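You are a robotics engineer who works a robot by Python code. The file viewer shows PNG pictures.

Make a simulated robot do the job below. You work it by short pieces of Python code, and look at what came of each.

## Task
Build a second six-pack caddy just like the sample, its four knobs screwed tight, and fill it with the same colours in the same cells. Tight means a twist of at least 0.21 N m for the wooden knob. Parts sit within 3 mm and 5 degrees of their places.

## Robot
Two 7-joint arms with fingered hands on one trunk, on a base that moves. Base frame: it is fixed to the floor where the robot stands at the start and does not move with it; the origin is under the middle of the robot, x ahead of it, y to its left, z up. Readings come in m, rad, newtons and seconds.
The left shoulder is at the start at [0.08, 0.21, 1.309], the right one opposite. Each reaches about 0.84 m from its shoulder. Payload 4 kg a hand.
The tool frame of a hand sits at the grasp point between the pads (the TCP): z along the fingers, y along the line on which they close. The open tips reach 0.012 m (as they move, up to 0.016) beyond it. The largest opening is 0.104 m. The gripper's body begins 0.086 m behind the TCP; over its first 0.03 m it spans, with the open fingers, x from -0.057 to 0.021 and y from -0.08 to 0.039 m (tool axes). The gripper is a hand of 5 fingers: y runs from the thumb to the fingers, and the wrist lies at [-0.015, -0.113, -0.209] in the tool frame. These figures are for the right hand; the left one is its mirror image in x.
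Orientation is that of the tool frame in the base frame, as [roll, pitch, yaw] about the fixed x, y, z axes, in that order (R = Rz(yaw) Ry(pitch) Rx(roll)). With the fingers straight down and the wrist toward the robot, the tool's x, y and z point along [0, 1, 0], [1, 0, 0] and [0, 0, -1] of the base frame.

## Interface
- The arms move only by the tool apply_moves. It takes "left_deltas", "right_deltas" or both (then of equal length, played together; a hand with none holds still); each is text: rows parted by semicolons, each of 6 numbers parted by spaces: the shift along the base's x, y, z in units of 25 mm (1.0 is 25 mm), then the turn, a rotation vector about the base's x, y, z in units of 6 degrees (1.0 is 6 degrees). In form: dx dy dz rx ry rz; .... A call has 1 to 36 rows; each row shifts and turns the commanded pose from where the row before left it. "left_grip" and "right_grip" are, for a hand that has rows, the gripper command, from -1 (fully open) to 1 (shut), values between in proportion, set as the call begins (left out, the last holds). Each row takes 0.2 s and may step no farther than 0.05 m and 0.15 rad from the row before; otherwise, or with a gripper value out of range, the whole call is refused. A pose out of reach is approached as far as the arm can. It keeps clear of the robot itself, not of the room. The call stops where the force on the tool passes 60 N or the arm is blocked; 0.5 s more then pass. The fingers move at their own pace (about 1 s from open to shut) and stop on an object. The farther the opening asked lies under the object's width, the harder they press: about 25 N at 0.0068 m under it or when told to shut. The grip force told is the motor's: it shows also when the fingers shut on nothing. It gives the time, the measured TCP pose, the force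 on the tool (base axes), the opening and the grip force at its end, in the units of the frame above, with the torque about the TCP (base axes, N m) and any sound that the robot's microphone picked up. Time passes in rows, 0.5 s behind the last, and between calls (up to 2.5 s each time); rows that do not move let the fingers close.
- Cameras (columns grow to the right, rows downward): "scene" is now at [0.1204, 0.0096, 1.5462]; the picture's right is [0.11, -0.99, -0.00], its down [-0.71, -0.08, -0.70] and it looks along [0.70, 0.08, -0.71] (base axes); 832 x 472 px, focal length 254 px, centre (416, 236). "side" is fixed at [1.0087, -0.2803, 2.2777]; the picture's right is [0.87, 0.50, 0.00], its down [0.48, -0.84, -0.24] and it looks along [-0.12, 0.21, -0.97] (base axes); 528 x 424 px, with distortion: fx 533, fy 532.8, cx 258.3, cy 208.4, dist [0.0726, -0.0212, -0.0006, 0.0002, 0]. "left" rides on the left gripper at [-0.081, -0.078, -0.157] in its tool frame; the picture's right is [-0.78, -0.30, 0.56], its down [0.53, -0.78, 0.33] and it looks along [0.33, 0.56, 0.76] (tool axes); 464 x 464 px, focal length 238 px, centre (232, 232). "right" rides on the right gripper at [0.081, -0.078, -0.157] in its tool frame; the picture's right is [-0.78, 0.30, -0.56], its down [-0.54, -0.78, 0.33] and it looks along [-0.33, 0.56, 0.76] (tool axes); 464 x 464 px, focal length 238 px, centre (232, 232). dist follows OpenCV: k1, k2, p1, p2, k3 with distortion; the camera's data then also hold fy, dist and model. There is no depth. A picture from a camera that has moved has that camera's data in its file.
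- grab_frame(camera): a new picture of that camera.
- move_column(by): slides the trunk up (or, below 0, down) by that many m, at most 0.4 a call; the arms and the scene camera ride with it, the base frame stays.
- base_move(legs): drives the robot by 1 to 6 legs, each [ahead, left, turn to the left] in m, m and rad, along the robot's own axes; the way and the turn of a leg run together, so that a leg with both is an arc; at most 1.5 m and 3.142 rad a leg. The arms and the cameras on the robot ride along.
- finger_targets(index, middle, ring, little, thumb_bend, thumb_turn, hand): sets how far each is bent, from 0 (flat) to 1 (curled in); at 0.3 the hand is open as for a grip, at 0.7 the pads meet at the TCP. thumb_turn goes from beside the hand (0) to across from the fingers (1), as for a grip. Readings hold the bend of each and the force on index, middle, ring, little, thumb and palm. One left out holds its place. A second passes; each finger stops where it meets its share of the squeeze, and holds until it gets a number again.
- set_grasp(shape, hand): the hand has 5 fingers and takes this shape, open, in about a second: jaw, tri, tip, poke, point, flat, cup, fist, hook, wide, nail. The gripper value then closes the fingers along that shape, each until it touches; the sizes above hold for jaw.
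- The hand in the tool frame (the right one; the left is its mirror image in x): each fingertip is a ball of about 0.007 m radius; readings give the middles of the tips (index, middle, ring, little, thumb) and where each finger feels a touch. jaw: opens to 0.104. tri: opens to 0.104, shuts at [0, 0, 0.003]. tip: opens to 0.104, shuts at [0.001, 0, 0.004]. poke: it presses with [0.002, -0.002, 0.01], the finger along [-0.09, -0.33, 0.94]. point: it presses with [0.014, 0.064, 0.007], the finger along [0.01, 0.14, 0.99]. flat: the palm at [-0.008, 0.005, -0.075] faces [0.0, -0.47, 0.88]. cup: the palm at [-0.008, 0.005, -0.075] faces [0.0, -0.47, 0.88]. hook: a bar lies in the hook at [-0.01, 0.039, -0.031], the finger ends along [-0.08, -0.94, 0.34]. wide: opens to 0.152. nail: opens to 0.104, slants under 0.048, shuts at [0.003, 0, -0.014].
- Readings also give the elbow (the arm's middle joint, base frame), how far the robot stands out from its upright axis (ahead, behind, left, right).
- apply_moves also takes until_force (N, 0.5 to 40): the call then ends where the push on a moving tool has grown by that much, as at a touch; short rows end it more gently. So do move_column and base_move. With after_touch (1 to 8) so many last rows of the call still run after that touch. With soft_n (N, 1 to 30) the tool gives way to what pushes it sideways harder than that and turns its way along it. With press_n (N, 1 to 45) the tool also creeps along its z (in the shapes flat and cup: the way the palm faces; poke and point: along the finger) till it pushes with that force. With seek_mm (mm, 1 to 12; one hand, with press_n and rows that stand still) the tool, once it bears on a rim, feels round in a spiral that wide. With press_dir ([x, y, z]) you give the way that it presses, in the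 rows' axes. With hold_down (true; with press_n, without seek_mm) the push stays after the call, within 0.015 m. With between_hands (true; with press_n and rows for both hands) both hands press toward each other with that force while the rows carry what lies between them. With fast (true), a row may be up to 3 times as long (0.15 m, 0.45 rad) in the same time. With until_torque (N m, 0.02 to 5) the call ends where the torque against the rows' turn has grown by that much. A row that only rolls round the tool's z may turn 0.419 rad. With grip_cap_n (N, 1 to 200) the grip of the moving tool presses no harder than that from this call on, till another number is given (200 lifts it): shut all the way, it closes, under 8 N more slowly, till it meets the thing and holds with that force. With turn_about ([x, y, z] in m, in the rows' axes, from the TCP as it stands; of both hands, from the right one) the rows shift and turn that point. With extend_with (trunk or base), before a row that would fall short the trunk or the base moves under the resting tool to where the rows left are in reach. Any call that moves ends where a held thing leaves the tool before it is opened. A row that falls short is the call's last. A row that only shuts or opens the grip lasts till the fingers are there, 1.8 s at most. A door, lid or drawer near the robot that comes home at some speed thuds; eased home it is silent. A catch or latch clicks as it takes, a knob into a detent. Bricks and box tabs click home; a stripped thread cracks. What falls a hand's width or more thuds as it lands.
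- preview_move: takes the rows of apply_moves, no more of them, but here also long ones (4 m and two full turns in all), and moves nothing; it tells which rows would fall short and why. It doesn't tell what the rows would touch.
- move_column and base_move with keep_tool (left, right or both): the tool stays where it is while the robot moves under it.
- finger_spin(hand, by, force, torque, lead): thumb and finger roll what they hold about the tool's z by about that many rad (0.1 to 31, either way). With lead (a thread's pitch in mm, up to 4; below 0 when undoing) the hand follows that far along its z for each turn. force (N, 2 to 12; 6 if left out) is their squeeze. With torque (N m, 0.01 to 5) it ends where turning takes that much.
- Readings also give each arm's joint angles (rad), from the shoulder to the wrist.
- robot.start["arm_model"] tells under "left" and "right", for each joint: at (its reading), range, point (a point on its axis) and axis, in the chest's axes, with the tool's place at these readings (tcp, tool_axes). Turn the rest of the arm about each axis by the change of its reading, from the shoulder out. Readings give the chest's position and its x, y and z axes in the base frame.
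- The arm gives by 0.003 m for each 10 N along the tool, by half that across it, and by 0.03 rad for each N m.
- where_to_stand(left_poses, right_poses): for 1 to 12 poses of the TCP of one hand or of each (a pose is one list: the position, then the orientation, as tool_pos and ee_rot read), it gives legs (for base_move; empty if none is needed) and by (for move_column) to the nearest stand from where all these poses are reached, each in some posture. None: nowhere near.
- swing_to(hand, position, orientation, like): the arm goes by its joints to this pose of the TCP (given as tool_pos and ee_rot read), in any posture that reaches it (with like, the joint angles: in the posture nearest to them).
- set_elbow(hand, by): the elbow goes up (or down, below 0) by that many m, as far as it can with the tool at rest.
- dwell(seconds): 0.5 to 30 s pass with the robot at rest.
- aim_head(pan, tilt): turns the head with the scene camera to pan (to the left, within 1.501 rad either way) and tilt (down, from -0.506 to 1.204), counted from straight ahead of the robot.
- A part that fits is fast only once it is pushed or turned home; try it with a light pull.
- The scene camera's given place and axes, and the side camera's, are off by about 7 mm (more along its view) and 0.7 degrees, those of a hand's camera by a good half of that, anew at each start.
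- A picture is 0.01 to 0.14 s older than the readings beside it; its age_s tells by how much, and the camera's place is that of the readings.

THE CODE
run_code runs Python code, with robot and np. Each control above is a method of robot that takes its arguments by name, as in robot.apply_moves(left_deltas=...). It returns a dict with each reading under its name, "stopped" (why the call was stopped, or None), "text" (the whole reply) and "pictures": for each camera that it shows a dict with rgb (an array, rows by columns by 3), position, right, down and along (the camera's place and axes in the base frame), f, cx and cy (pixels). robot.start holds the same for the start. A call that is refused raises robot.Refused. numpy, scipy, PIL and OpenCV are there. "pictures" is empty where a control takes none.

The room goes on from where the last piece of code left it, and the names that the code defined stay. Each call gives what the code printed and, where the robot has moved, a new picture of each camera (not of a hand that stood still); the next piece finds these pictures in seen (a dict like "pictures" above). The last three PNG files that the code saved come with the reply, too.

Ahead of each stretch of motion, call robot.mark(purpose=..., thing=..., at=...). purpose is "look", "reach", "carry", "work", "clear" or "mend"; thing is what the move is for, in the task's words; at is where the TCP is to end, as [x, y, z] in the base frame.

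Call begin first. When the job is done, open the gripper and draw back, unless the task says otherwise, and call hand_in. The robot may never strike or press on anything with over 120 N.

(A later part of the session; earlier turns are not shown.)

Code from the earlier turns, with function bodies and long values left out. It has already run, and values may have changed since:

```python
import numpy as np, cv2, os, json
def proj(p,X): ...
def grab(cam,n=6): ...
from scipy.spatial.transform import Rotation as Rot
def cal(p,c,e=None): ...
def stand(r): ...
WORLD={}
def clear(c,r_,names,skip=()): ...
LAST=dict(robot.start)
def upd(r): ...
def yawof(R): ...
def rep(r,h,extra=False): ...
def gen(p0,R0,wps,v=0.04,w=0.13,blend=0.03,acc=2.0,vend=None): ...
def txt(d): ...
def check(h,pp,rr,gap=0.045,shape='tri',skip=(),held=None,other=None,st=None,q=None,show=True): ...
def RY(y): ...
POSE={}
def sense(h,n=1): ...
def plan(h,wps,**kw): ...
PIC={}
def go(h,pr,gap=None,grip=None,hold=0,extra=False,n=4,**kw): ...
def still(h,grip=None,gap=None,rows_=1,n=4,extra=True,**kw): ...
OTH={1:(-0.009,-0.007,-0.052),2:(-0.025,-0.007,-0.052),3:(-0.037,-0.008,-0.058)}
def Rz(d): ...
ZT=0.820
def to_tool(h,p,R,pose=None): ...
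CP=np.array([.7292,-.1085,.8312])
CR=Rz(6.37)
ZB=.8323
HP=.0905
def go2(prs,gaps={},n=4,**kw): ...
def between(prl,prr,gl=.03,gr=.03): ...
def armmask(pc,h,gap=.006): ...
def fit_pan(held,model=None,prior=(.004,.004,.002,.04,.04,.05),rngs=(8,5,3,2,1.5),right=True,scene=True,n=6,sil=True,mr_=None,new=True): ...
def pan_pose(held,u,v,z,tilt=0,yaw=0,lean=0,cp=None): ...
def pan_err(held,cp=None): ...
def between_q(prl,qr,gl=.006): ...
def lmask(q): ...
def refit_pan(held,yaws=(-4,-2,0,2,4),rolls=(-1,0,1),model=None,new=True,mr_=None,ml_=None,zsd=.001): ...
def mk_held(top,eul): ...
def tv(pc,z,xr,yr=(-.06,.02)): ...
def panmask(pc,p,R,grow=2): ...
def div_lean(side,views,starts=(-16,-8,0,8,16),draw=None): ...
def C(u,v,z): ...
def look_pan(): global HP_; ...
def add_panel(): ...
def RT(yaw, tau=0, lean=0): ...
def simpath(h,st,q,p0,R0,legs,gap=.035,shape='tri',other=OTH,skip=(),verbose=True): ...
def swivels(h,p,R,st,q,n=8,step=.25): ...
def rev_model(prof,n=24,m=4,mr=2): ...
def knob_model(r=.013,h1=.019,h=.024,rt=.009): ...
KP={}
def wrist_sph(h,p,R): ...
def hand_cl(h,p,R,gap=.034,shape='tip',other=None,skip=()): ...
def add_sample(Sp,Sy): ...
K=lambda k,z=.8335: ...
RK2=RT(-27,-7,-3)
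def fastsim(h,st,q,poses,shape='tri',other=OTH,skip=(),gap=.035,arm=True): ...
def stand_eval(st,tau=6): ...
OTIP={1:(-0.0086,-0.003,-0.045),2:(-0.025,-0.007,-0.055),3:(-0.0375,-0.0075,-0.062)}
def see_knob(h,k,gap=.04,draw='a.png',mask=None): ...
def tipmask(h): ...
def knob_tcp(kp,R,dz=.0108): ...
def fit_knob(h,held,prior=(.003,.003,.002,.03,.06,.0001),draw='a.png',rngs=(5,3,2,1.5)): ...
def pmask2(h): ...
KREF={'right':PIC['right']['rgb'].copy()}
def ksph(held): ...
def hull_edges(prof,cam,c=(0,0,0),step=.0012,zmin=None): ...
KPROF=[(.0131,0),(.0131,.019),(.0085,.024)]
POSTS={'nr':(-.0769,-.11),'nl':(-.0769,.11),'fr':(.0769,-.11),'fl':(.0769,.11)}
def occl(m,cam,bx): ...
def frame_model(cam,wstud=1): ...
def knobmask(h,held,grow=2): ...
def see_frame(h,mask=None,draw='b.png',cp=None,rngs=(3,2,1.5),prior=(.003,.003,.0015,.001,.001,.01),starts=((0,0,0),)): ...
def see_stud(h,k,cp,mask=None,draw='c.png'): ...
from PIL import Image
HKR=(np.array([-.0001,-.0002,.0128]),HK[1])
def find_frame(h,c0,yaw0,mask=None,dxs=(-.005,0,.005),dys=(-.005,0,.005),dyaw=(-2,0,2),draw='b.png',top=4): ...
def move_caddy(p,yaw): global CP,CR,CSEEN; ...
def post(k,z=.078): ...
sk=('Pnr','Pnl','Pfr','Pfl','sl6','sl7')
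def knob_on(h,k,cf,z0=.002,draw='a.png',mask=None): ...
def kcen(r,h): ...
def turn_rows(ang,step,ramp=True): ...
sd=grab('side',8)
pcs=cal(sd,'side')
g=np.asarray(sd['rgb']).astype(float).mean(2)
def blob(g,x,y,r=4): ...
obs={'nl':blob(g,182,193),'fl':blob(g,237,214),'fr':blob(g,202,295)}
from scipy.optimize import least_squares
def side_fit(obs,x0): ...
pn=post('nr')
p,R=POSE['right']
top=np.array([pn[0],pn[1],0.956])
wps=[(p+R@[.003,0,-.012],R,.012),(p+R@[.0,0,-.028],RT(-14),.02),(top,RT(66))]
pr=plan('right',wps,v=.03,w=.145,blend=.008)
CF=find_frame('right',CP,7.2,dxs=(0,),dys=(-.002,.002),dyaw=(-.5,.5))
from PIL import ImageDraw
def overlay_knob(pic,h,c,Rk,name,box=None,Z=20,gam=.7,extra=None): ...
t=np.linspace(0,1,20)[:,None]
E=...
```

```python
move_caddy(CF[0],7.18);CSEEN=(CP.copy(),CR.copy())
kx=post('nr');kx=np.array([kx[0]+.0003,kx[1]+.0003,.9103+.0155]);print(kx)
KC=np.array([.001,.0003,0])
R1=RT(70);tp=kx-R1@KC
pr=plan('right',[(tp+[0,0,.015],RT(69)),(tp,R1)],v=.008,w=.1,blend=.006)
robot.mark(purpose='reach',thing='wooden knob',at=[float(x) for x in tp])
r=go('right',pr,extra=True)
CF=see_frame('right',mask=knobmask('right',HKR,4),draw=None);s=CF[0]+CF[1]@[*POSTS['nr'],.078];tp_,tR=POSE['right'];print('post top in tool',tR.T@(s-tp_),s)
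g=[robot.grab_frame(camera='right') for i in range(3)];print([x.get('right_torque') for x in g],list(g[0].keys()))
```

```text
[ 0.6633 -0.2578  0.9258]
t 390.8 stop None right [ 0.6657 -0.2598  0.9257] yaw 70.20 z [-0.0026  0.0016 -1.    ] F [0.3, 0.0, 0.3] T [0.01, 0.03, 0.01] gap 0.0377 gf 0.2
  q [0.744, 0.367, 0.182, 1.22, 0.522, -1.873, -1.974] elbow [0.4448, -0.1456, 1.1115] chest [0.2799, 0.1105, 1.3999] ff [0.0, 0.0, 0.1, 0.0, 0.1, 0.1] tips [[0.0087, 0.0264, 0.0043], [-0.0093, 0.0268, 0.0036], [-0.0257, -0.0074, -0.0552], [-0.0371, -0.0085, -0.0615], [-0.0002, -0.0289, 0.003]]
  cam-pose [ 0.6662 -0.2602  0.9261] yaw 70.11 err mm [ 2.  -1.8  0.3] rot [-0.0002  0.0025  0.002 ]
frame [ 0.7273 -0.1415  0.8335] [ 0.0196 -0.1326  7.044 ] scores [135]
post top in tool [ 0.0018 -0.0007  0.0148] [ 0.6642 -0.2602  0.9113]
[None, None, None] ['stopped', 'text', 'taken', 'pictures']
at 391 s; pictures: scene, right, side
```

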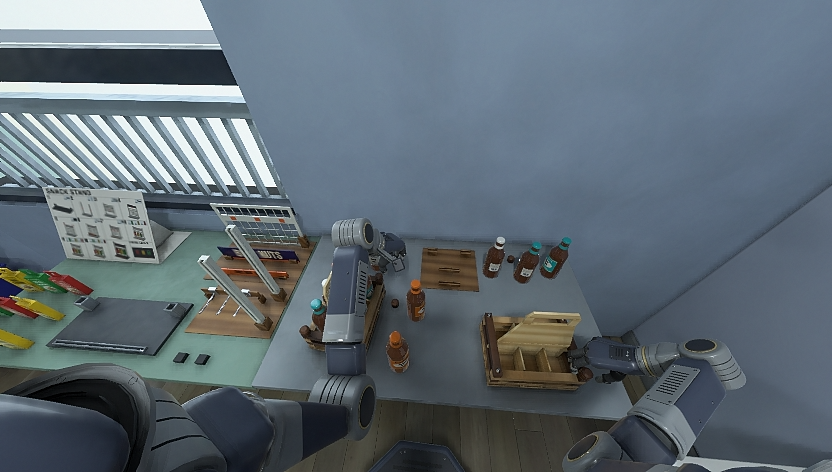

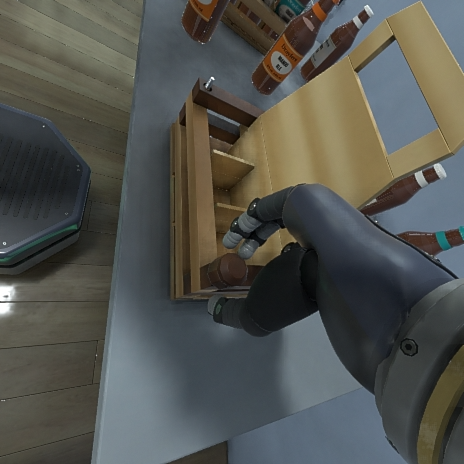

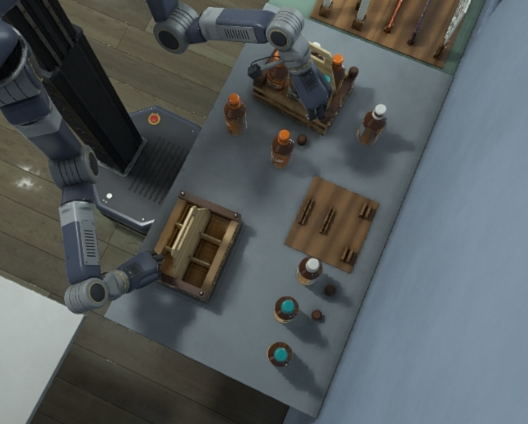

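```python
def twist(h,deg,step=2.5,tq=.26,c=None,look=True,k='nr',**kw):
    c=kcen(LAST,h)[0] if c is None else c;ta=POSE[h][1]@c
    d=turn_rows(np.radians(-deg),np.radians(step),ramp=step>4)
    r=upd(robot.apply_moves(**{h+'_deltas':txt(d)},until_torque=tq,turn_about=[float(x) for x in ta],**kw))
    POSE.clear();PIC[h]=sense(h,4);rep(r,h);print('   ff',r[h+'_finger forces'],'tips',np.array(r[h+'_fingertips'])[[0,1,4]].tolist(),'cen',kcen(r,h))
    if look: post_in_tool(h,k)
    return r
def post_in_tool(h,k):
    global CF
    CF=see_frame(h,mask=knobmask(h,HKR,4),draw=None,cp=(CF[0],CF[1]));s=CF[0]+CF[1]@[*POSTS[k],.078];tp_,tR=POSE[h];print('   post in tool',tR.T@(s-tp_),s)
def kcrop(h,name):
    x0=170 if h=='right' else 174
    Image.fromarray(np.asarray(PIC[h]['rgb']).astype(np.uint8)[220:340,x0:x0+120]).resize((720,720),Image.LANCZOS).save(name)
robot.mark(purpose='work',thing='wooden knob',at=[float(x) for x in POSE['right'][0]])
r=still('right',grip=1,grip_cap_n=200);print(kcen(r,'right'),r['right_touch']);post_in_tool('right','nr');kcrop('right','a.png')
r=twist('right',15);kcrop('right','b.png')
```

```text
t 392.7 stop None right [ 0.6652 -0.2599  0.9255] yaw 70.20 z [-0.0026  0.0016 -1.    ] F [0.0, -1.3, -0.2] T [-0.01, -0.02, 0.0] gap 0.0198 gf 25.4
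  q [0.744, 0.365, 0.182, 1.223, 0.522, -1.873, -1.972] elbow [0.4421, -0.1438, 1.1124] chest [0.2788, 0.1094, 1.3993] ff [11.8, 11.0, 0.0, 0.0, 21.1, 0.0] tips [[0.0072, 0.0172, 0.0032], [-0.0098, 0.0163, 0.0029], [-0.025, -0.0072, -0.0631], [-0.0357, -0.0066, -0.0687], [-0.0005, -0.0162, 0.0019]]
  cam-pose [ 0.6656 -0.2602  0.926 ] yaw 70.08
(array([-0.0005,  0.0014,  0.    ]), np.float64(0.017584474821752412)) [[0.0064, 0.0132, 0.0033], [-0.0071, 0.0123, 0.0052], None, None, [0.0006, -0.0117, 0.0016]]
frame [ 0.7269 -0.1416  0.8339] [ 0.0226 -0.1946  6.9132] scores [142]
   post in tool [ 0.002  -0.0006  0.0144] [ 0.6635 -0.2601  0.9116]
t 394.2 stop None right [ 0.6646 -0.2591  0.9263] yaw 55.42 z [-0.0051  0.0067 -1.    ] F [-0.2, 0.6, -1.1] T [0.05, -0.01, 0.21] gap 0.0185 gf 24.7
   ff [12.1, 12.5, 0.0, 0.0, 23.3, 0.0] tips [[0.0083, 0.016, 0.0024], [-0.0094, 0.0176, 0.0032], [-0.0052, -0.0166, 0.0021]] cen (array([-0.002 ,  0.0012,  0.    ]), np.float64(0.018047714752433917))
frame [ 0.7291 -0.1394  0.8329] [ 0.0492 -0.2798  6.8491] scores [131]
   post in tool [0.0001 0.0001 0.015 ] [ 0.6655 -0.2579  0.9104]
at 394 s; pictures: scene, right, side, a.png, b.png
```

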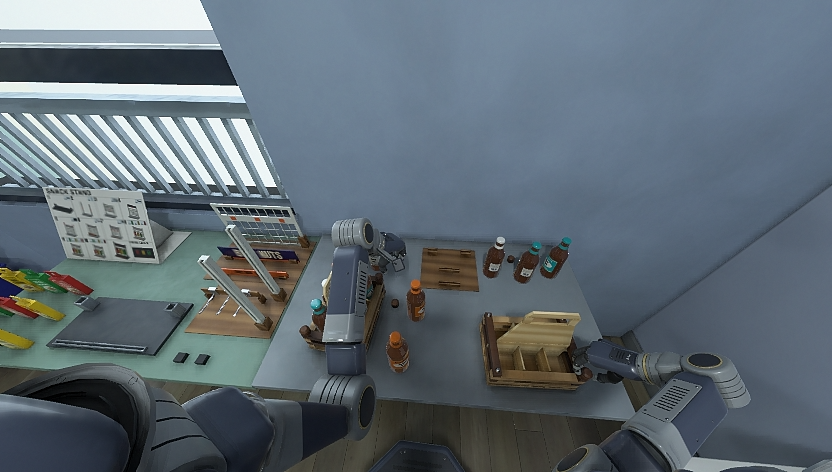

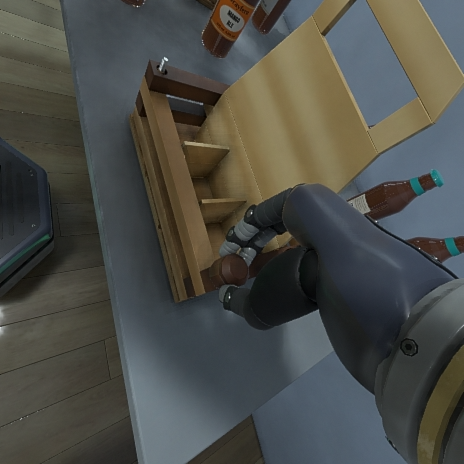

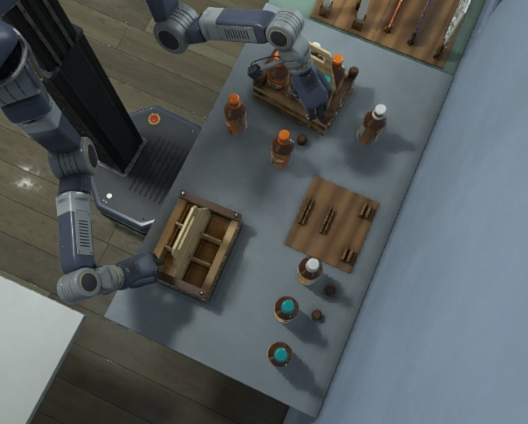

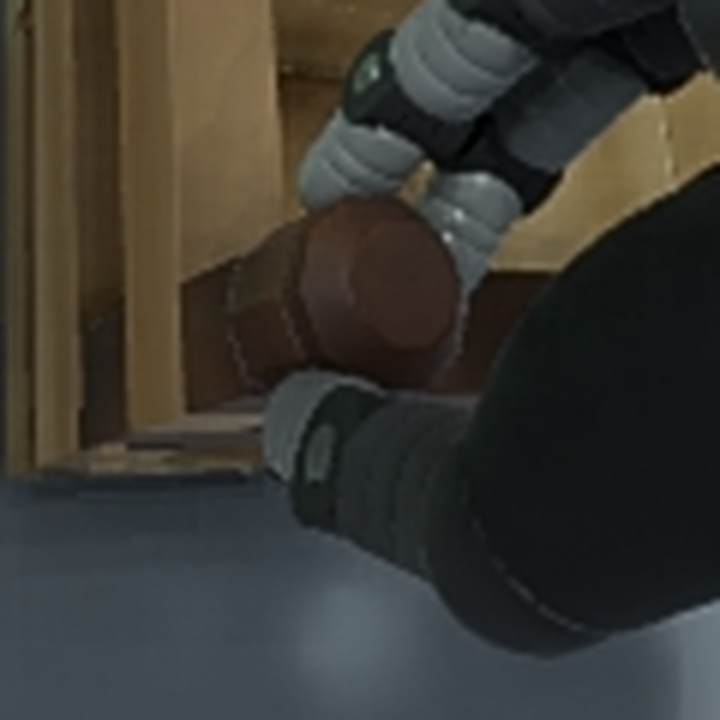

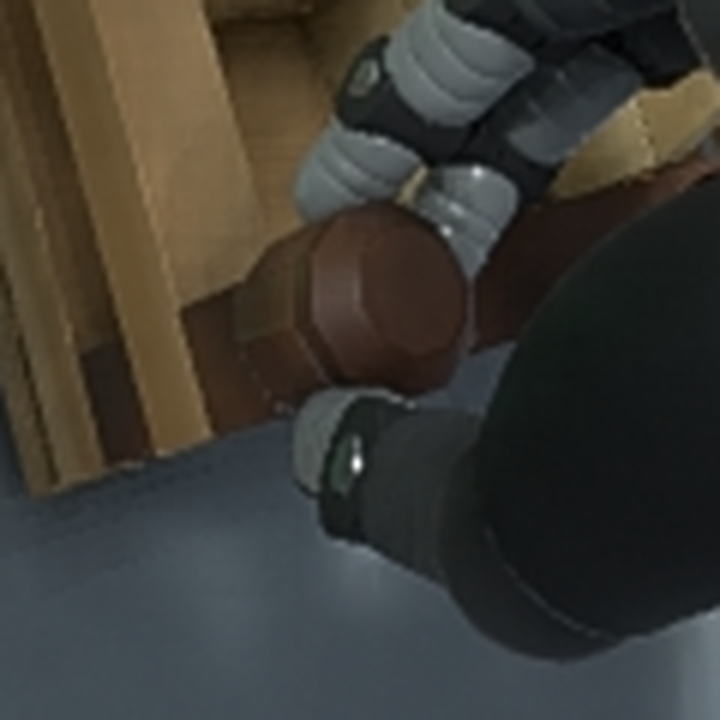

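```python
r=twist('right',9,step=1.8,tq=.09);kcrop('right','b.png')
```

```text
t 395.4 stop None right [ 0.6658 -0.2592  0.9248] yaw 46.54 z [-0.0003  0.0011 -1.    ] F [-0.3, 0.3, -0.5] T [0.02, 0.01, 0.25] gap 0.018 gf 24.8
   ff [14.3, 10.4, 0.0, 0.0, 24.9, 0.0] tips [[0.0095, 0.0155, 0.0032], [-0.0086, 0.0168, 0.003], [-0.0029, -0.0164, 0.0017]] cen (array([-0.0006,  0.0011,  0.    ]), np.float64(0.017625081989501565))
frame [ 0.7298 -0.1383  0.8328] [ 0.1018 -0.4041  6.5847] scores [112]
   post in tool [0.0014 0.0006 0.0161] [ 0.6655 -0.2566  0.91  ]
at 395 s; pictures: scene, right, side, b.png
```

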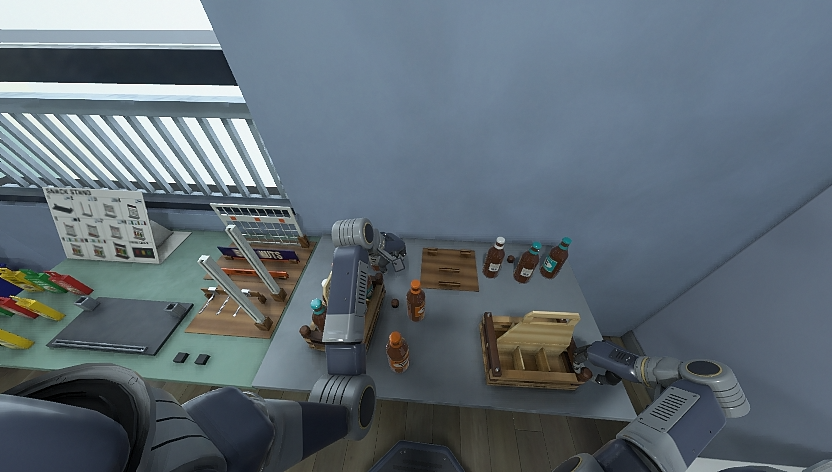

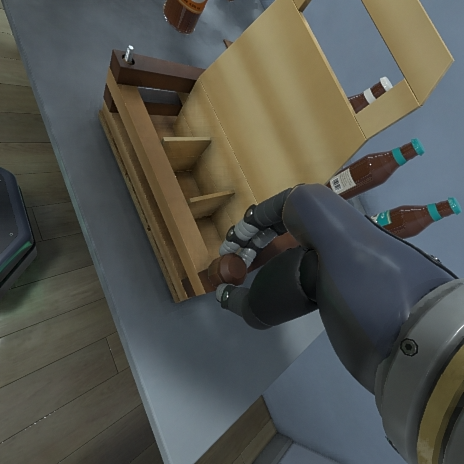

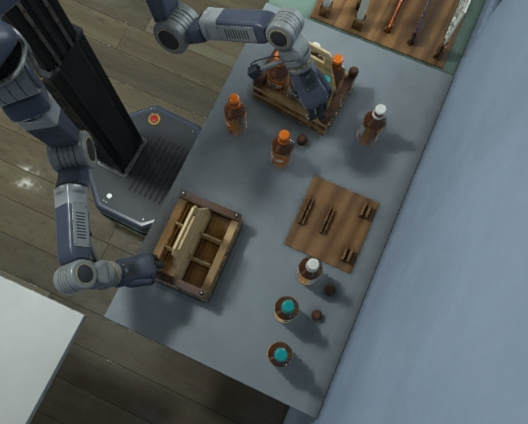

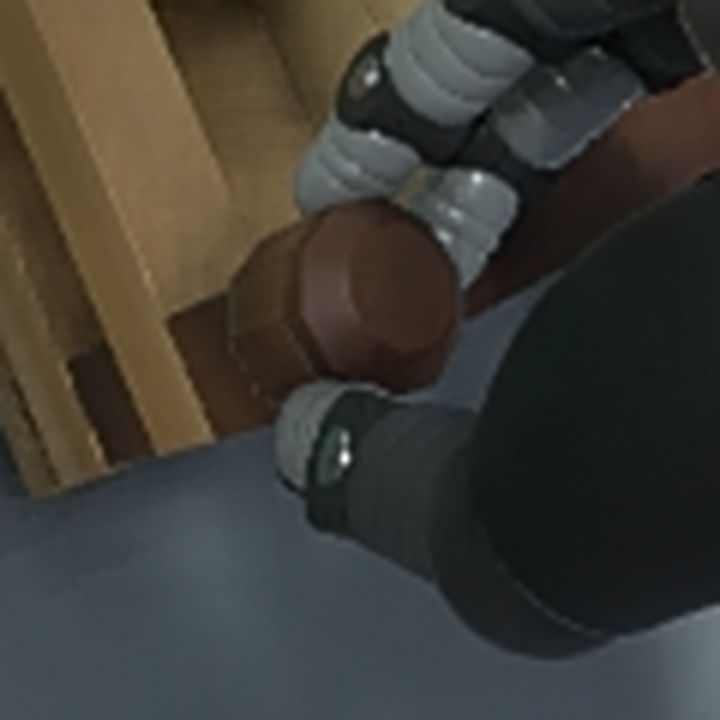

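```python
r=twist('right',10,step=2,tq=.07);kcrop('right','b.png')
```

```text
t 396.9 stop None right [ 0.6635 -0.2594  0.9263] yaw 36.62 z [-0.0058  0.0069 -1.    ] F [-1.7, -1.5, 0.0] T [0.03, -0.03, 0.2] gap 0.0165 gf 25.2
   ff [17.8, 5.9, 0.0, 0.1, 21.8, 0.0] tips [[0.0109, 0.0178, 0.0041], [-0.0099, 0.0106, 0.0017], [0.0016, -0.0163, 0.002]] cen (array([0.005 , 0.0011, 0.    ]), np.float64(0.017717042250678074))
frame [ 0.7299 -0.1337  0.832 ] [ 0.1893 -0.5491  5.4355] scores [106]
   post in tool [0.0057 0.002  0.0176] [ 0.6631 -0.2508  0.9089]
at 397 s; pictures: scene, right, side, b.png
```

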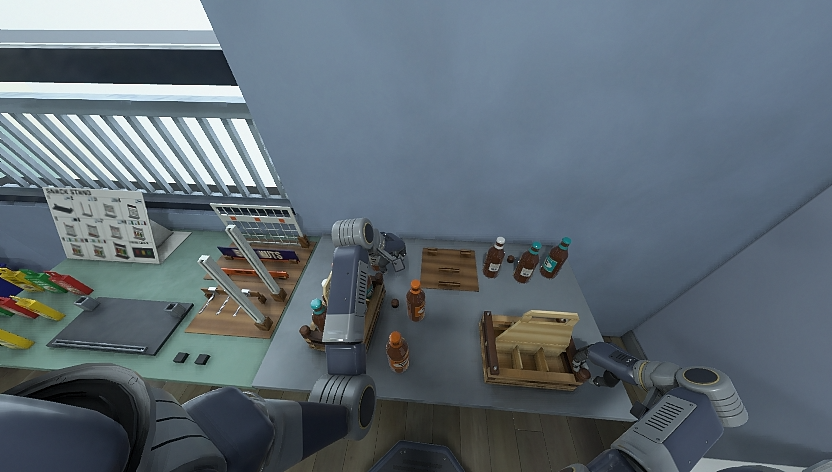

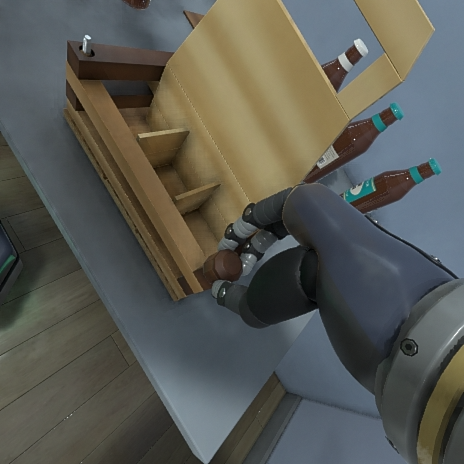

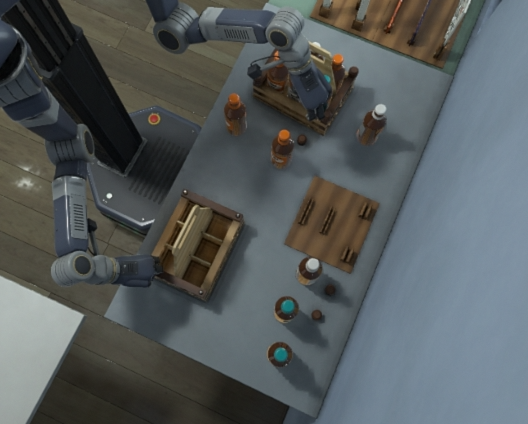

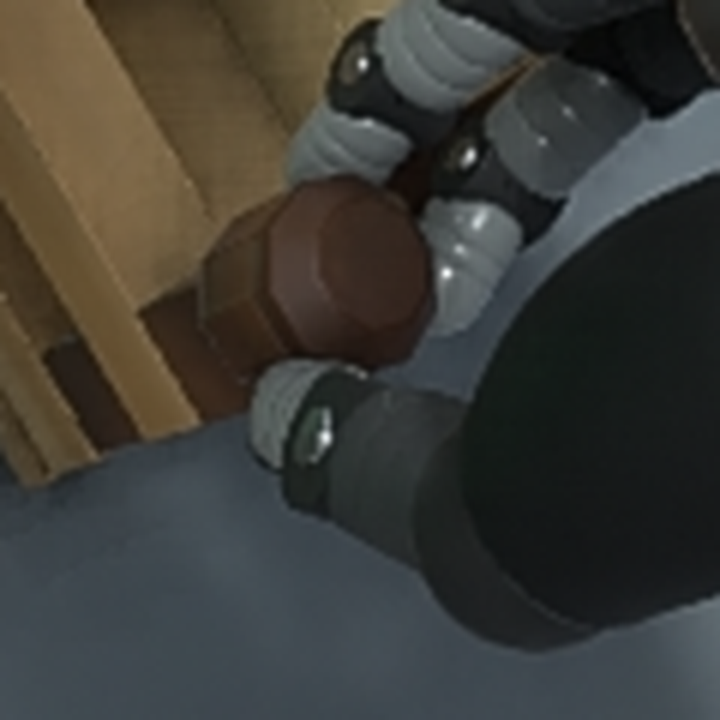

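```python
move_caddy((.7290,-.1345),5.45);CSEEN=(CP.copy(),CR.copy())
print(KP,POSE.keys());PIC['left']=sense('left',6);print(POSE['left'])
for tau,lean,yw in ((-7,-3,-27),(-7,-3,-20),(-7,-3,-35),(0,0,-27),(-4,-3,-27),(-10,-3,-27),(-7,0,-27),(-7,-6,-27),(-10,0,-20),(-10,0,-30),(-12,0,-10)):
    R=RT(yw,tau,lean);tp=knob_tcp(KP['K2'],R)
    print(yw,tau,lean,[hand_cl('left',tp,R,.036,sh,o,('K2',))[:2] for sh,o in(('tri',OTH),('tip',OTIP))])
Image.fromarray(np.asarray(PIC['left']['rgb']).astype(np.uint8)).resize((928,928),Image.LANCZOS).save('a.png')
```

```text
{'K1': array([0.8692, 0.1273, 0.8208]), 'K2': array([0.8279, 0.2849, 0.8203]), 'K3': array([ 1.1034, -0.0559,  0.8203]), 'K4': array([ 1.1034, -0.1308,  0.8202])} dict_keys(['right'])
(array([0.8225, 0.2831, 1.0499]), array([[ 0.4544,  0.8908,  0.0075],
       [ 0.8821, -0.4511,  0.1354],
       [ 0.124 , -0.0549, -0.9908]]))
-27 -7 -3 [[(0.013, 'sam_k10', 'palm'), (0.018, 'O2', 'palm')], [(0.013, 'sam_k10', 'palm'), (0.018, 'O2', 'palm')]]
-20 -7 -3 [[(0.011, 'sam_k10', 'palm'), (0.016, 'sam_s1', 'palm')], [(0.011, 'sam_k10', 'palm'), (0.016, 'sam_s1', 'palm')]]
-35 -7 -3 [[(0.007, 'sb10', 'wrist'), (0.016, 'O2', 'f0')], [(0.007, 'sb10', 'wrist'), (0.016, 'O2', 'f0')]]
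-27 0 0 [[(-0.007, 'sb10', 'wrist'), (0.001, 'sam_k10', 'palm')], [(-0.007, 'sb10', 'wrist'), (0.001, 'sam_k10', 'palm')]]
-27 -4 -3 [[(0.008, 'sam_k10', 'palm'), (0.01, 'sb10', 'wrist')], [(0.008, 'sam_k10', 'palm'), (0.01, 'sb10', 'wrist')]]
-27 -10 -3 [[(0.013, 'O2', 'palm'), (0.018, 'sam_k10', 'palm')], [(0.013, 'O2', 'palm'), (0.018, 'sam_k10', 'palm')]]
-27 -7 0 [[(0.012, 'sam_k10', 'palm'), (0.015, 'sb10', 'wrist')], [(0.012, 'sam_k10', 'palm'), (0.015, 'sb10', 'wrist')]]
-27 -7 -6 [[(0.015, 'sam_k10', 'palm'), (0.018, 'O2', 'palm')], [(0.015, 'sam_k10', 'palm'), (0.018, 'O2', 'palm')]]
-20 -10 0 [[(0.014, 'O2', 'palm'), (0.016, 'sam_k10', 'palm')], [(0.014, 'O2', 'palm'), (0.016, 'sam_k10', 'palm')]]
-30 -10 0 [[(0.013, 'O2', 'palm'), (0.018, 'sam_k10', 'palm')], [(0.013, 'O2', 'palm'), (0.018, 'sam_k10', 'palm')]]
-10 -12 0 [[(0.008, 'O2', 'th'), (0.015, 'sam_k10', 'palm')], [(0.008, 'O2', 'th'), (0.015, 'sam_k10', 'palm')]]
at 397 s; pictures: a.png
```

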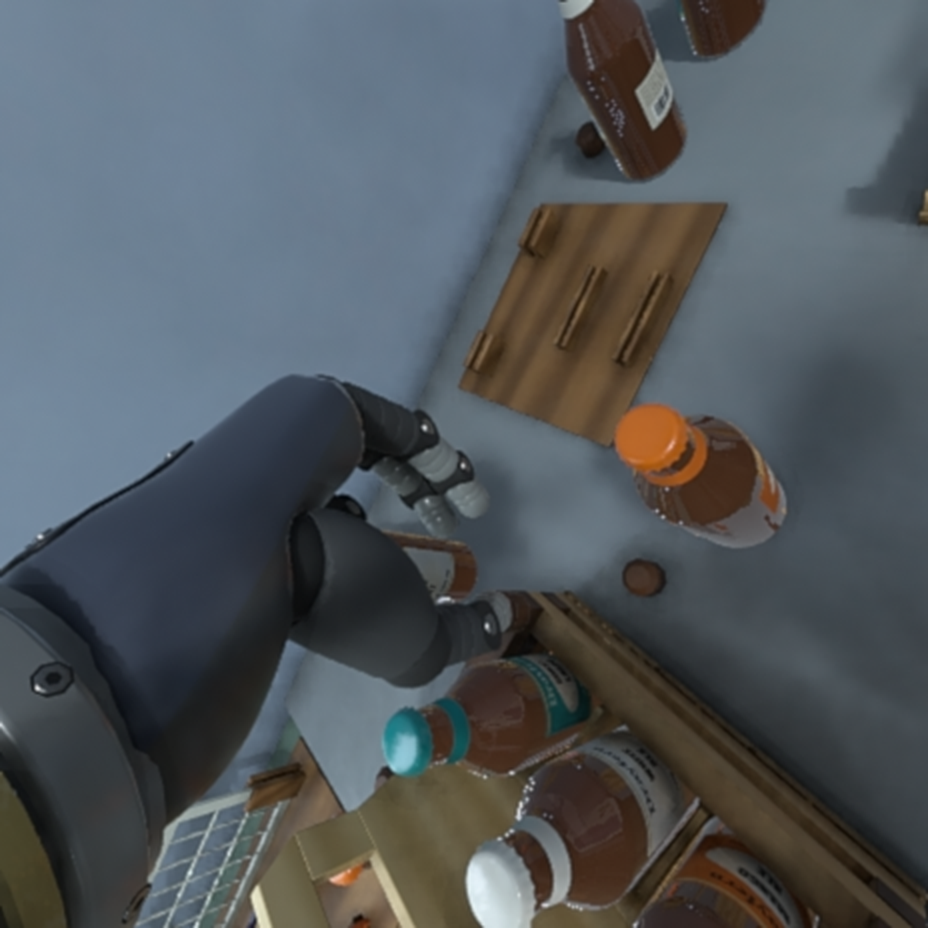

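```python
tpk=knob_tcp(KP['K2'],RK2,dz=.0115);print(tpk)
prl=plan('left',[(tpk+[0,0,.045],RK2)],v=.025)
check('left',*prl,gap=.04,other=OTH,skip=('K2',))
kx=post('nr');kx=np.array([kx[0],kx[1],.9103+.0155]);print(kx,POSE['right'][0]+POSE['right'][1]@kcen(LAST,'right')[0])
Rr=RT(28);KC=np.array([-.001,.0005,0])
pp,rr=plan('right',[(kx-Rr@KC,Rr)],v=.004,w=.05)
pp=np.vstack([np.tile(pp[0],(4,1)),pp]);rr=Rot.from_quat(np.vstack([np.tile(rr[0].as_quat(),(4,1)),rr.as_quat()]))
robot.mark(purpose='reach',thing='wooden knob',at=[float(x) for x in tpk])
r=go2({'left':prl,'right':(pp,rr)},gaps={'left':.038,'right':.040})
kp2=see_knob('left','K2')
CF=find_frame('right',CP,5.45,mask=knobmask('right',HKR,4),dxs=(0,),dys=(-.002,.002),dyaw=(-.5,.5));post_in_tool('right','nr')
```

```text
[0.8286 0.284  0.835 ]
rows 9 ikerr 0.000 marg 0.61 q_end [-0.41  0.41  0.53  1.07  0.1  -0.89 -0.76] [(0.024, 'sam_k10', 'f3', 9), (0.025, 'O2', 'f0', 9), (0.033, 'sample', 'th', 9), (0.035, 'sam_s1', 'f3', 9)]
[ 0.6629 -0.2513  0.9258] [ 0.6628 -0.252   0.9265]
t 400.0 stop None left [0.8278 0.285  0.8794] yaw -26.95 z [ 0.01    0.1339 -0.9909] F [0.1, 0.7, 0.4] T [0.0, -0.01, -0.01] gap 0.0372 gf 0.0
  q [-0.394, 0.393, 0.494, 1.084, 0.106, -0.892, -0.744] elbow [0.4336, 0.2866, 1.1174] chest [0.2789, 0.1098, 1.4007] ff [0.0, 0.1, 0.0, 0.1, 0.0, 0.0] tips [[-0.0089, 0.0264, 0.0047], [0.0077, 0.0254, 0.0039], [0.0252, -0.0073, -0.0545], [0.0362, -0.0077, -0.0613], [0.0004, -0.027, 0.0035]]
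  cam-pose [0.8292 0.2843 0.8784] err mm [ 0.6  0.2 -1.6] rot [ 0.0035 -0.0004  0.0033]
t 400.0 stop None right [ 0.6634 -0.2538  0.9249] yaw 27.28 z [-0.0014 -0.0052 -1.    ] F [0.3, 0.1, -0.3] T [0.01, 0.01, -0.03] gap 0.04 gf 0.0
  q [0.653, 0.065, 0.283, 1.562, 0.607, -1.473, -1.36] elbow [0.3722, -0.0898, 1.1011] chest [0.2789, 0.1098, 1.4007] ff [0.1, 0.0, 0.0, 0.0, 0.0, 0.0] tips [[0.0096, 0.0268, 0.0041], [-0.0099, 0.0266, 0.0031], [-0.0247, -0.0068, -0.0569], [-0.0364, -0.0081, -0.0618], [-0.0001, -0.0295, 0.0018]]
  cam-pose [ 0.6628 -0.2532  0.9258] err mm [ 0.9 -2.5 -0. ] rot [-0.0056  0.0002 -0.0149]
fit n 50 med 0.10 d [ 0.0001  0.0006 -0.     -0.     -0.     -0.    ] sd [0.0003 0.0002 0.0005 0.0001 0.0001 0.0001]
K2 [0.828  0.2855 0.8203] was [0.8279 0.2849 0.8203]
    141 [ 0.7305 -0.1359  0.8331] [ 0.0117 -0.0282  5.1102]
    141 [ 0.7305 -0.1359  0.8331] [ 0.011  -0.0273  5.1136]
    141 [ 0.7305 -0.1359  0.8331] [ 0.0113 -0.0275  5.1161]
    141 [ 0.7305 -0.1359  0.8331] [ 0.0104 -0.0279  5.1042]
frame [ 0.7306 -0.1359  0.8331] [ 0.0303 -0.0632  5.1165] scores [141]
frame [ 0.7306 -0.1359  0.8331] [ 0.0447 -0.0885  5.1207] scores [140]
   post in tool [0.0004 0.0012 0.0149] [ 0.6637 -0.2524  0.9109]
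at 400 s; pictures: scene, right, left, side, a.png, b.png
```

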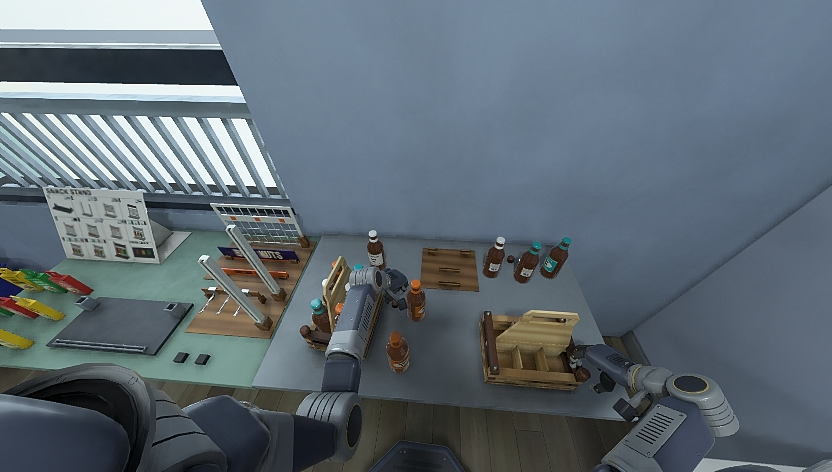

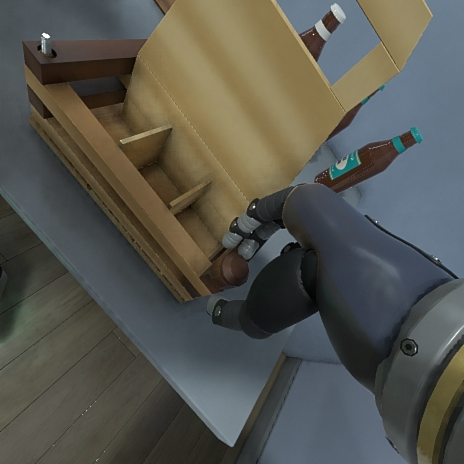

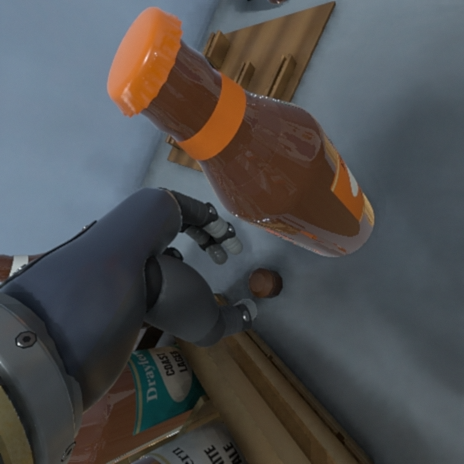

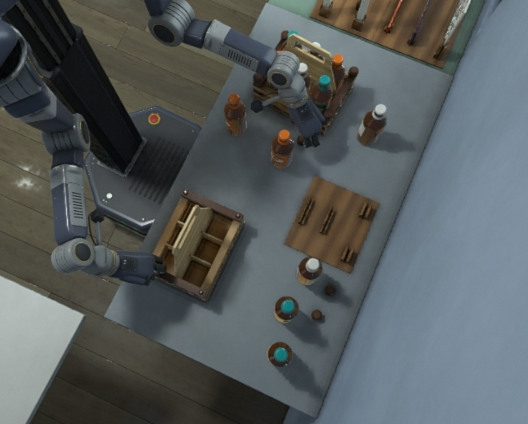

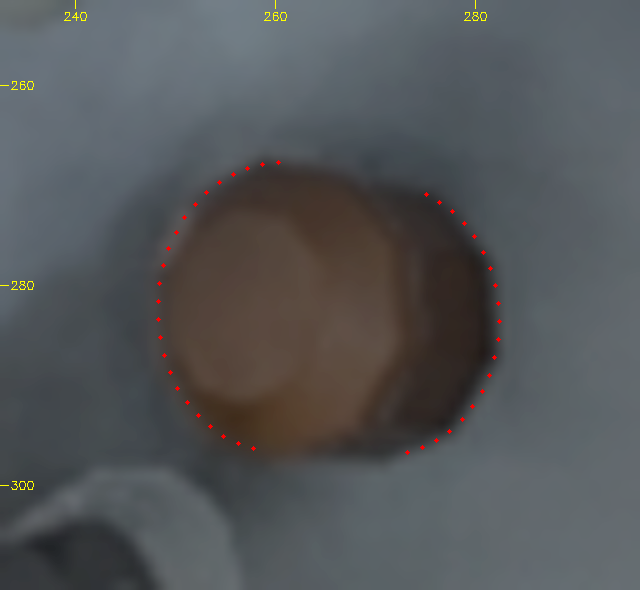

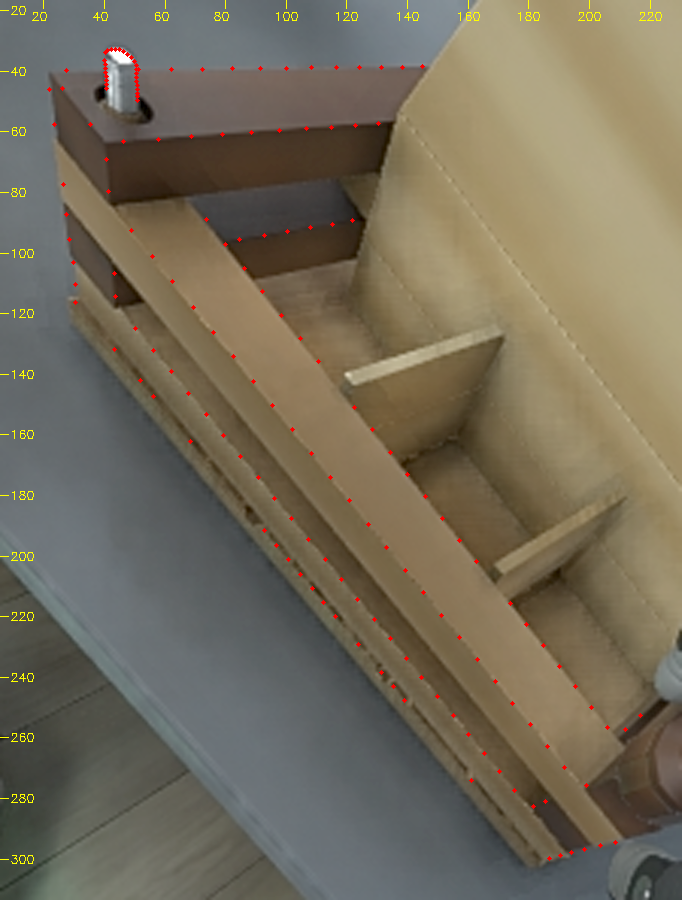

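```python
move_caddy(CF[0],5.12);CSEEN=(CP.copy(),CR.copy())
KP['K2']=kp2
tpk=np.array([kp2[0],kp2[1],ZT+.0118])-RK2@[-.0004,0,.0038]
pr=plan('left',[(tpk,RK2)],v=.008)
check('left',*pr,gap=.038,other=OTH,skip=('K2',))
r=go('left',pr,until_force=5)
kp2=see_knob('left','K2');print('in tool',POSE['left'][1].T@(kp2+[0,0,.0115]-POSE['left'][0]))
```

```text
rows 8 ikerr 0.000 marg 0.85 q_end [-0.35  0.42  0.5   0.89  0.14 -0.74 -0.82] [(0.011, 'sb10', 'wrist', 8), (0.012, 'sam_k10', 'palm', 8), (0.017, 'sample', 'f3', 8), (0.019, 'O2', 'palm', 6)]
t 402.3 stop None left [0.8264 0.2863 0.8385] yaw -27.48 z [ 0.0075  0.1268 -0.9919] F [-0.9, -0.6, 0.0] T [0.02, -0.03, 0.0] gap 0.0372 gf 0.1
  cam-pose [0.8269 0.2869 0.8374] yaw -27.27 err mm [-1.2  1.5  1.8] rot [-0.0057  0.0024 -0.0044]
fit n 53 med 0.16 d [-0.0012  0.0015 -0.0003  0.     -0.      0.    ] sd [0.0003 0.0002 0.0004 0.0001 0.0001 0.0001]
K2 [0.8268 0.2871 0.82  ] was [0.828  0.2855 0.8203]
in tool [-0.0006  0.0001  0.0059]
at 402 s; pictures: scene, left, side, a.png
```

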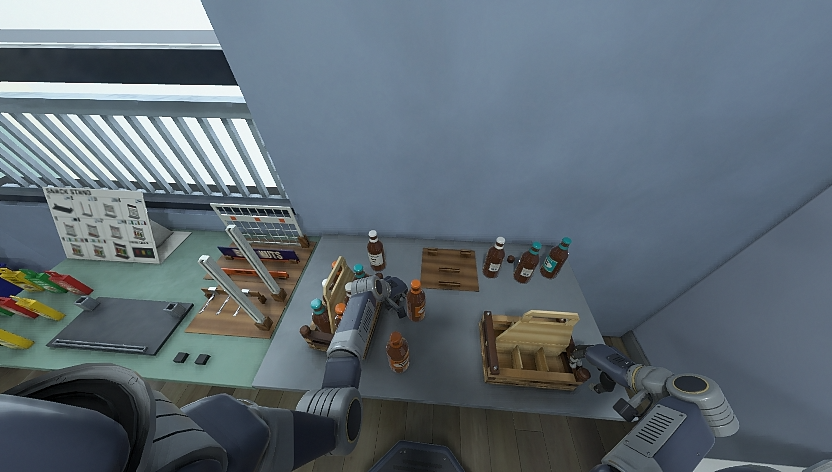

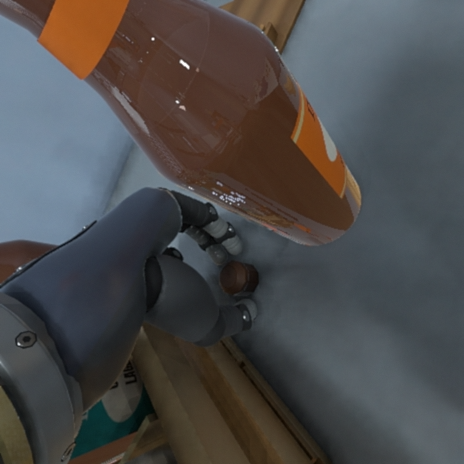

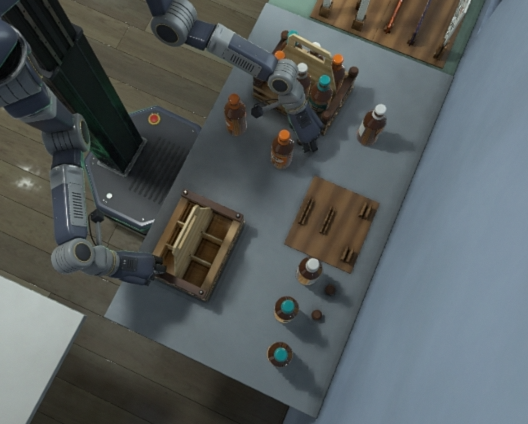

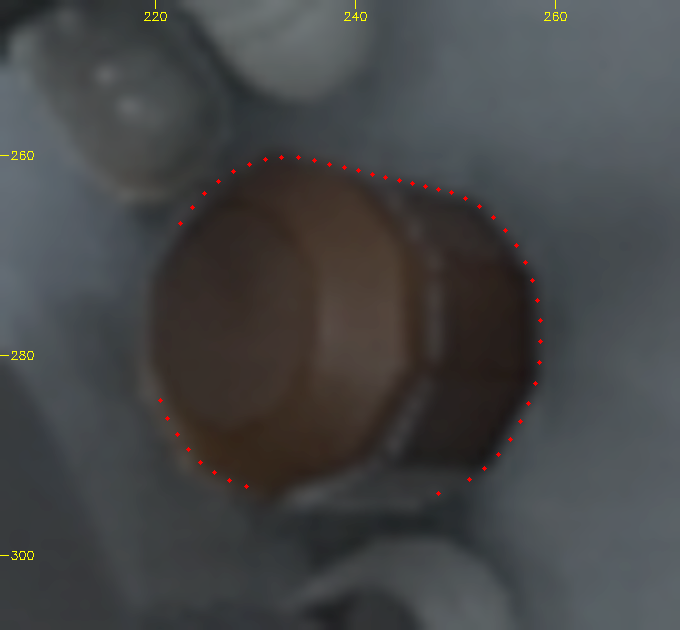

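```python
p,R=POSE['left']
r=go('left',gen(p,R,[(p+[0,0,-.0028],R)],v=.003,acc=1))
r=still('left',grip=1,grip_cap_n=10,n=6);print(kcen(r,'left'),r['left_touch'])
kp2=see_knob('left','K2');HKL=to_tool('left',np.array([kp2[0],kp2[1],kp2[2]]),np.eye(3));print(HKL);KREF['left']=np.asarray(PIC['left']['rgb']).copy()
```

```text
t 402.9 stop None left [0.8278 0.2857 0.8348] yaw -27.38 z [ 0.0081  0.1263 -0.992 ] F [-0.6, -0.7, -0.2] T [0.01, 0.01, 0.0] gap 0.0372 gf 0.1
  cam-pose [0.8265 0.2841 0.8344] yaw -27.26 err mm [-0.3 -2.8 -0.2] rot [-0.0006 -0.0031  0.0001]
t 404.2 stop None left [0.8275 0.2855 0.8346] yaw -27.31 z [ 0.0076  0.1277 -0.9918] F [1.1, 0.1, -0.6] T [0.0, -0.01, -0.04] gap 0.0214 gf 6.8
  q [-0.351, 0.41, 0.49, 0.908, 0.157, -0.749, -0.829] elbow [0.4343, 0.2882, 1.1186] chest [0.2789, 0.1098, 1.4007] ff [2.4, 3.5, 0.0, 0.1, 5.7, 0.0] tips [[-0.0091, 0.0172, 0.004], [0.0091, 0.016, 0.0035], [0.0246, -0.0075, -0.057], [0.0356, -0.0086, -0.063], [-0.0001, -0.0185, 0.0028]]
  cam-pose [0.8263 0.2839 0.8342] yaw -27.29
(array([-0.0011,  0.0002,  0.    ]), np.float64(0.018763238097228494)) [[-0.0073, 0.0117, 0.004], [0.0063, 0.0108, 0.0036], None, None, [-0.0007, -0.013, 0.0018]]
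fit n 40 med 0.15 d [-0.0027 -0.002  -0.0001  0.      0.     -0.    ] sd [0.0003 0.0002 0.0004 0.0001 0.0001 0.0001]
K2 [0.8253 0.2835 0.8202] was [0.828  0.2855 0.8203]
(array([-0.0024,  0.    ,  0.0139]), array([[ 0.4605,  0.88  ,  0.1163],
       [ 0.8876, -0.458 , -0.0495],
       [ 0.0097,  0.126 , -0.992 ]]))
at 404 s; pictures: scene, left, side, a.png
```

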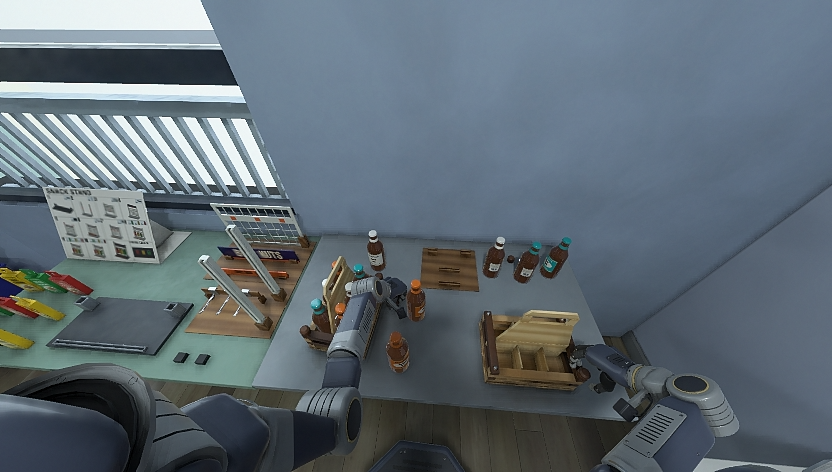

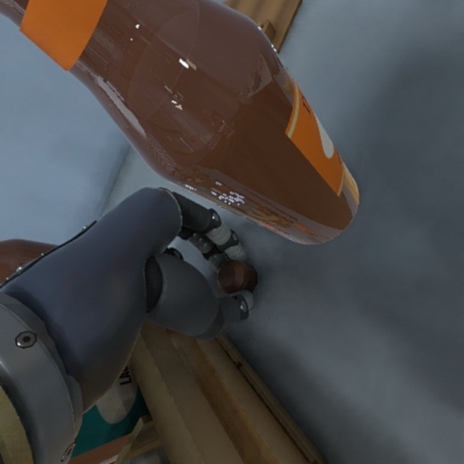

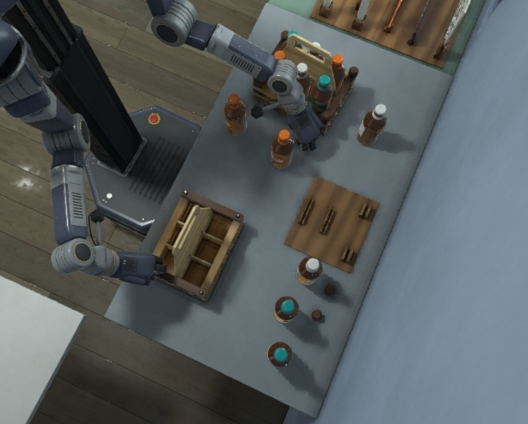

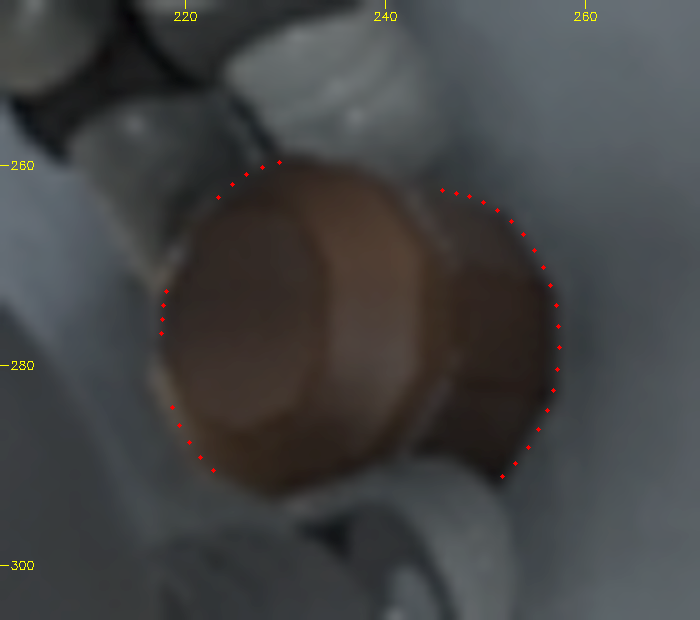

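```python
WORLD.pop('K2',None);WORLD['Knr']=('rev',list(post('nr')),np.array([[.013,0],[.013,.019],[.0085,.024],[0,.024]]))
p,R=POSE['left']
def kpose(held,pos,yaw,Rnow):
    # tool pose with the held knob upright at pos and the tool turned to this yaw
    Rk=Rnow@held[1];ax=Rk[:,2];fix=Rot.align_vectors([[0,0,1]],[ax])[0].as_matrix();R0=fix@Rnow;R1=Rz(yaw-yawof(R0))@R0
    return np.array(pos)-R1@held[0],R1
sl=post('nl',HP)
pe,Re=kpose(HKL,sl+[0,0,.028],-22,R)
wps=[(p+[0,0,.03],R,.012),(np.array([p[0],p[1],1.045]),R,.035),(np.array([.74,.15,1.055]),Re),(np.array([pe[0],pe[1]+.02,1.02]),Re),(pe,Re,.025)]
pr=plan('left',wps,v=.045,blend=.035)
check('left',*pr,gap=.021,other=OTH,held=ksph(HKL))
print(sorted([(clear(ksph(HKL)[0]@pr[1][i].as_matrix().T+pr[0][i],ksph(HKL)[1],['held']*20)[0],i) for i in range(len(pr[0]))])[:4])
hold=(POSE['right'][0][None],Rot.from_matrix([POSE['right'][1]])) if 'right' in POSE else None
if hold is None:
    sense('right');hold=(POSE['right'][0][None],Rot.from_matrix([POSE['right'][1]]))
between(pr,hold)
st=stand(LAST);sk2=sk+('Knr',)
for y in (40,30,20,10,0,-60,-90,-100,-110):
    pp_=post('nl',.094);a=(pp_[None],Rot.from_matrix([RT(y)]));print(y,fastsim('left',st,np.array(LAST['left_joint angles']),[(pp_,RT(-40)),(pp_,RT(y))],skip=sk2),end=' ');between(a,hold)
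```

```text
rows 20 ikerr 0.000 marg 0.56 q_end [-1.17  0.38  0.12  1.34 -0.46 -1.28  0.59] [(0.013, 'sb10', 'wrist', 1), (0.014, 'sam_k10', 'palm', 1), (0.018, 'O2', 'palm', 1), (0.019, 'sample', 'f3', 1)]
[((0.024, 'Pnl', 'held'), 20), ((0.028, 'O2', 'held'), 10), ((0.032, 'O2', 'held'), 11), ((0.033, 'Pnl', 'held'), 19)]
between arms 0.054
40 (0.0, 0.44, (0.132, 'pan5', 'wrist'), array([-1.31,  0.67,  0.29,  0.8 , -0.82, -1.57,  1.77])) between arms 0.032
30 (0.0, 0.51, (0.14, 'pan5', 'wrist'), array([-1.32,  0.59,  0.26,  0.92, -0.79, -1.5 ,  1.62])) between arms 0.036
20 (0.0, 0.55, (0.147, 'pan5', 'wrist'), array([-1.31,  0.51,  0.24,  1.02, -0.76, -1.43,  1.45])) between arms 0.040
10 (0.0, 0.57, (0.153, 'pan5', 'wrist'), array([-1.3 ,  0.44,  0.22,  1.12, -0.71, -1.34,  1.29])) between arms 0.041
0 (0.0, 0.59, (0.157, 'pan5', 'wrist'), array([-1.27,  0.38,  0.21,  1.2 , -0.64, -1.25,  1.11])) between arms 0.048
-60 (0.0, 0.83, (0.136, 'O1', 'fore'), array([-0.97,  0.28,  0.18,  1.32,  0.18, -0.99, -0.38])) between arms 0.087
-90 (0.0, 0.8, (0.117, 'O1', 'fore'), array([-0.82,  0.41,  0.15,  1.15,  0.5 , -1.21, -1.06])) between arms 0.132
-100 (0.0, 0.71, (0.114, 'O1', 'fore'), array([-0.78,  0.47,  0.13,  1.07,  0.55, -1.29, -1.24])) between arms 0.134
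-110 (0.0, 0.63, (0.105, 'pan5', 'wrist'), array([-0.75,  0.54,  0.11,  0.97,  0.58, -1.37, -1.41])) between arms 0.133
at 404 s; pictures: none, as the robot has not moved
```

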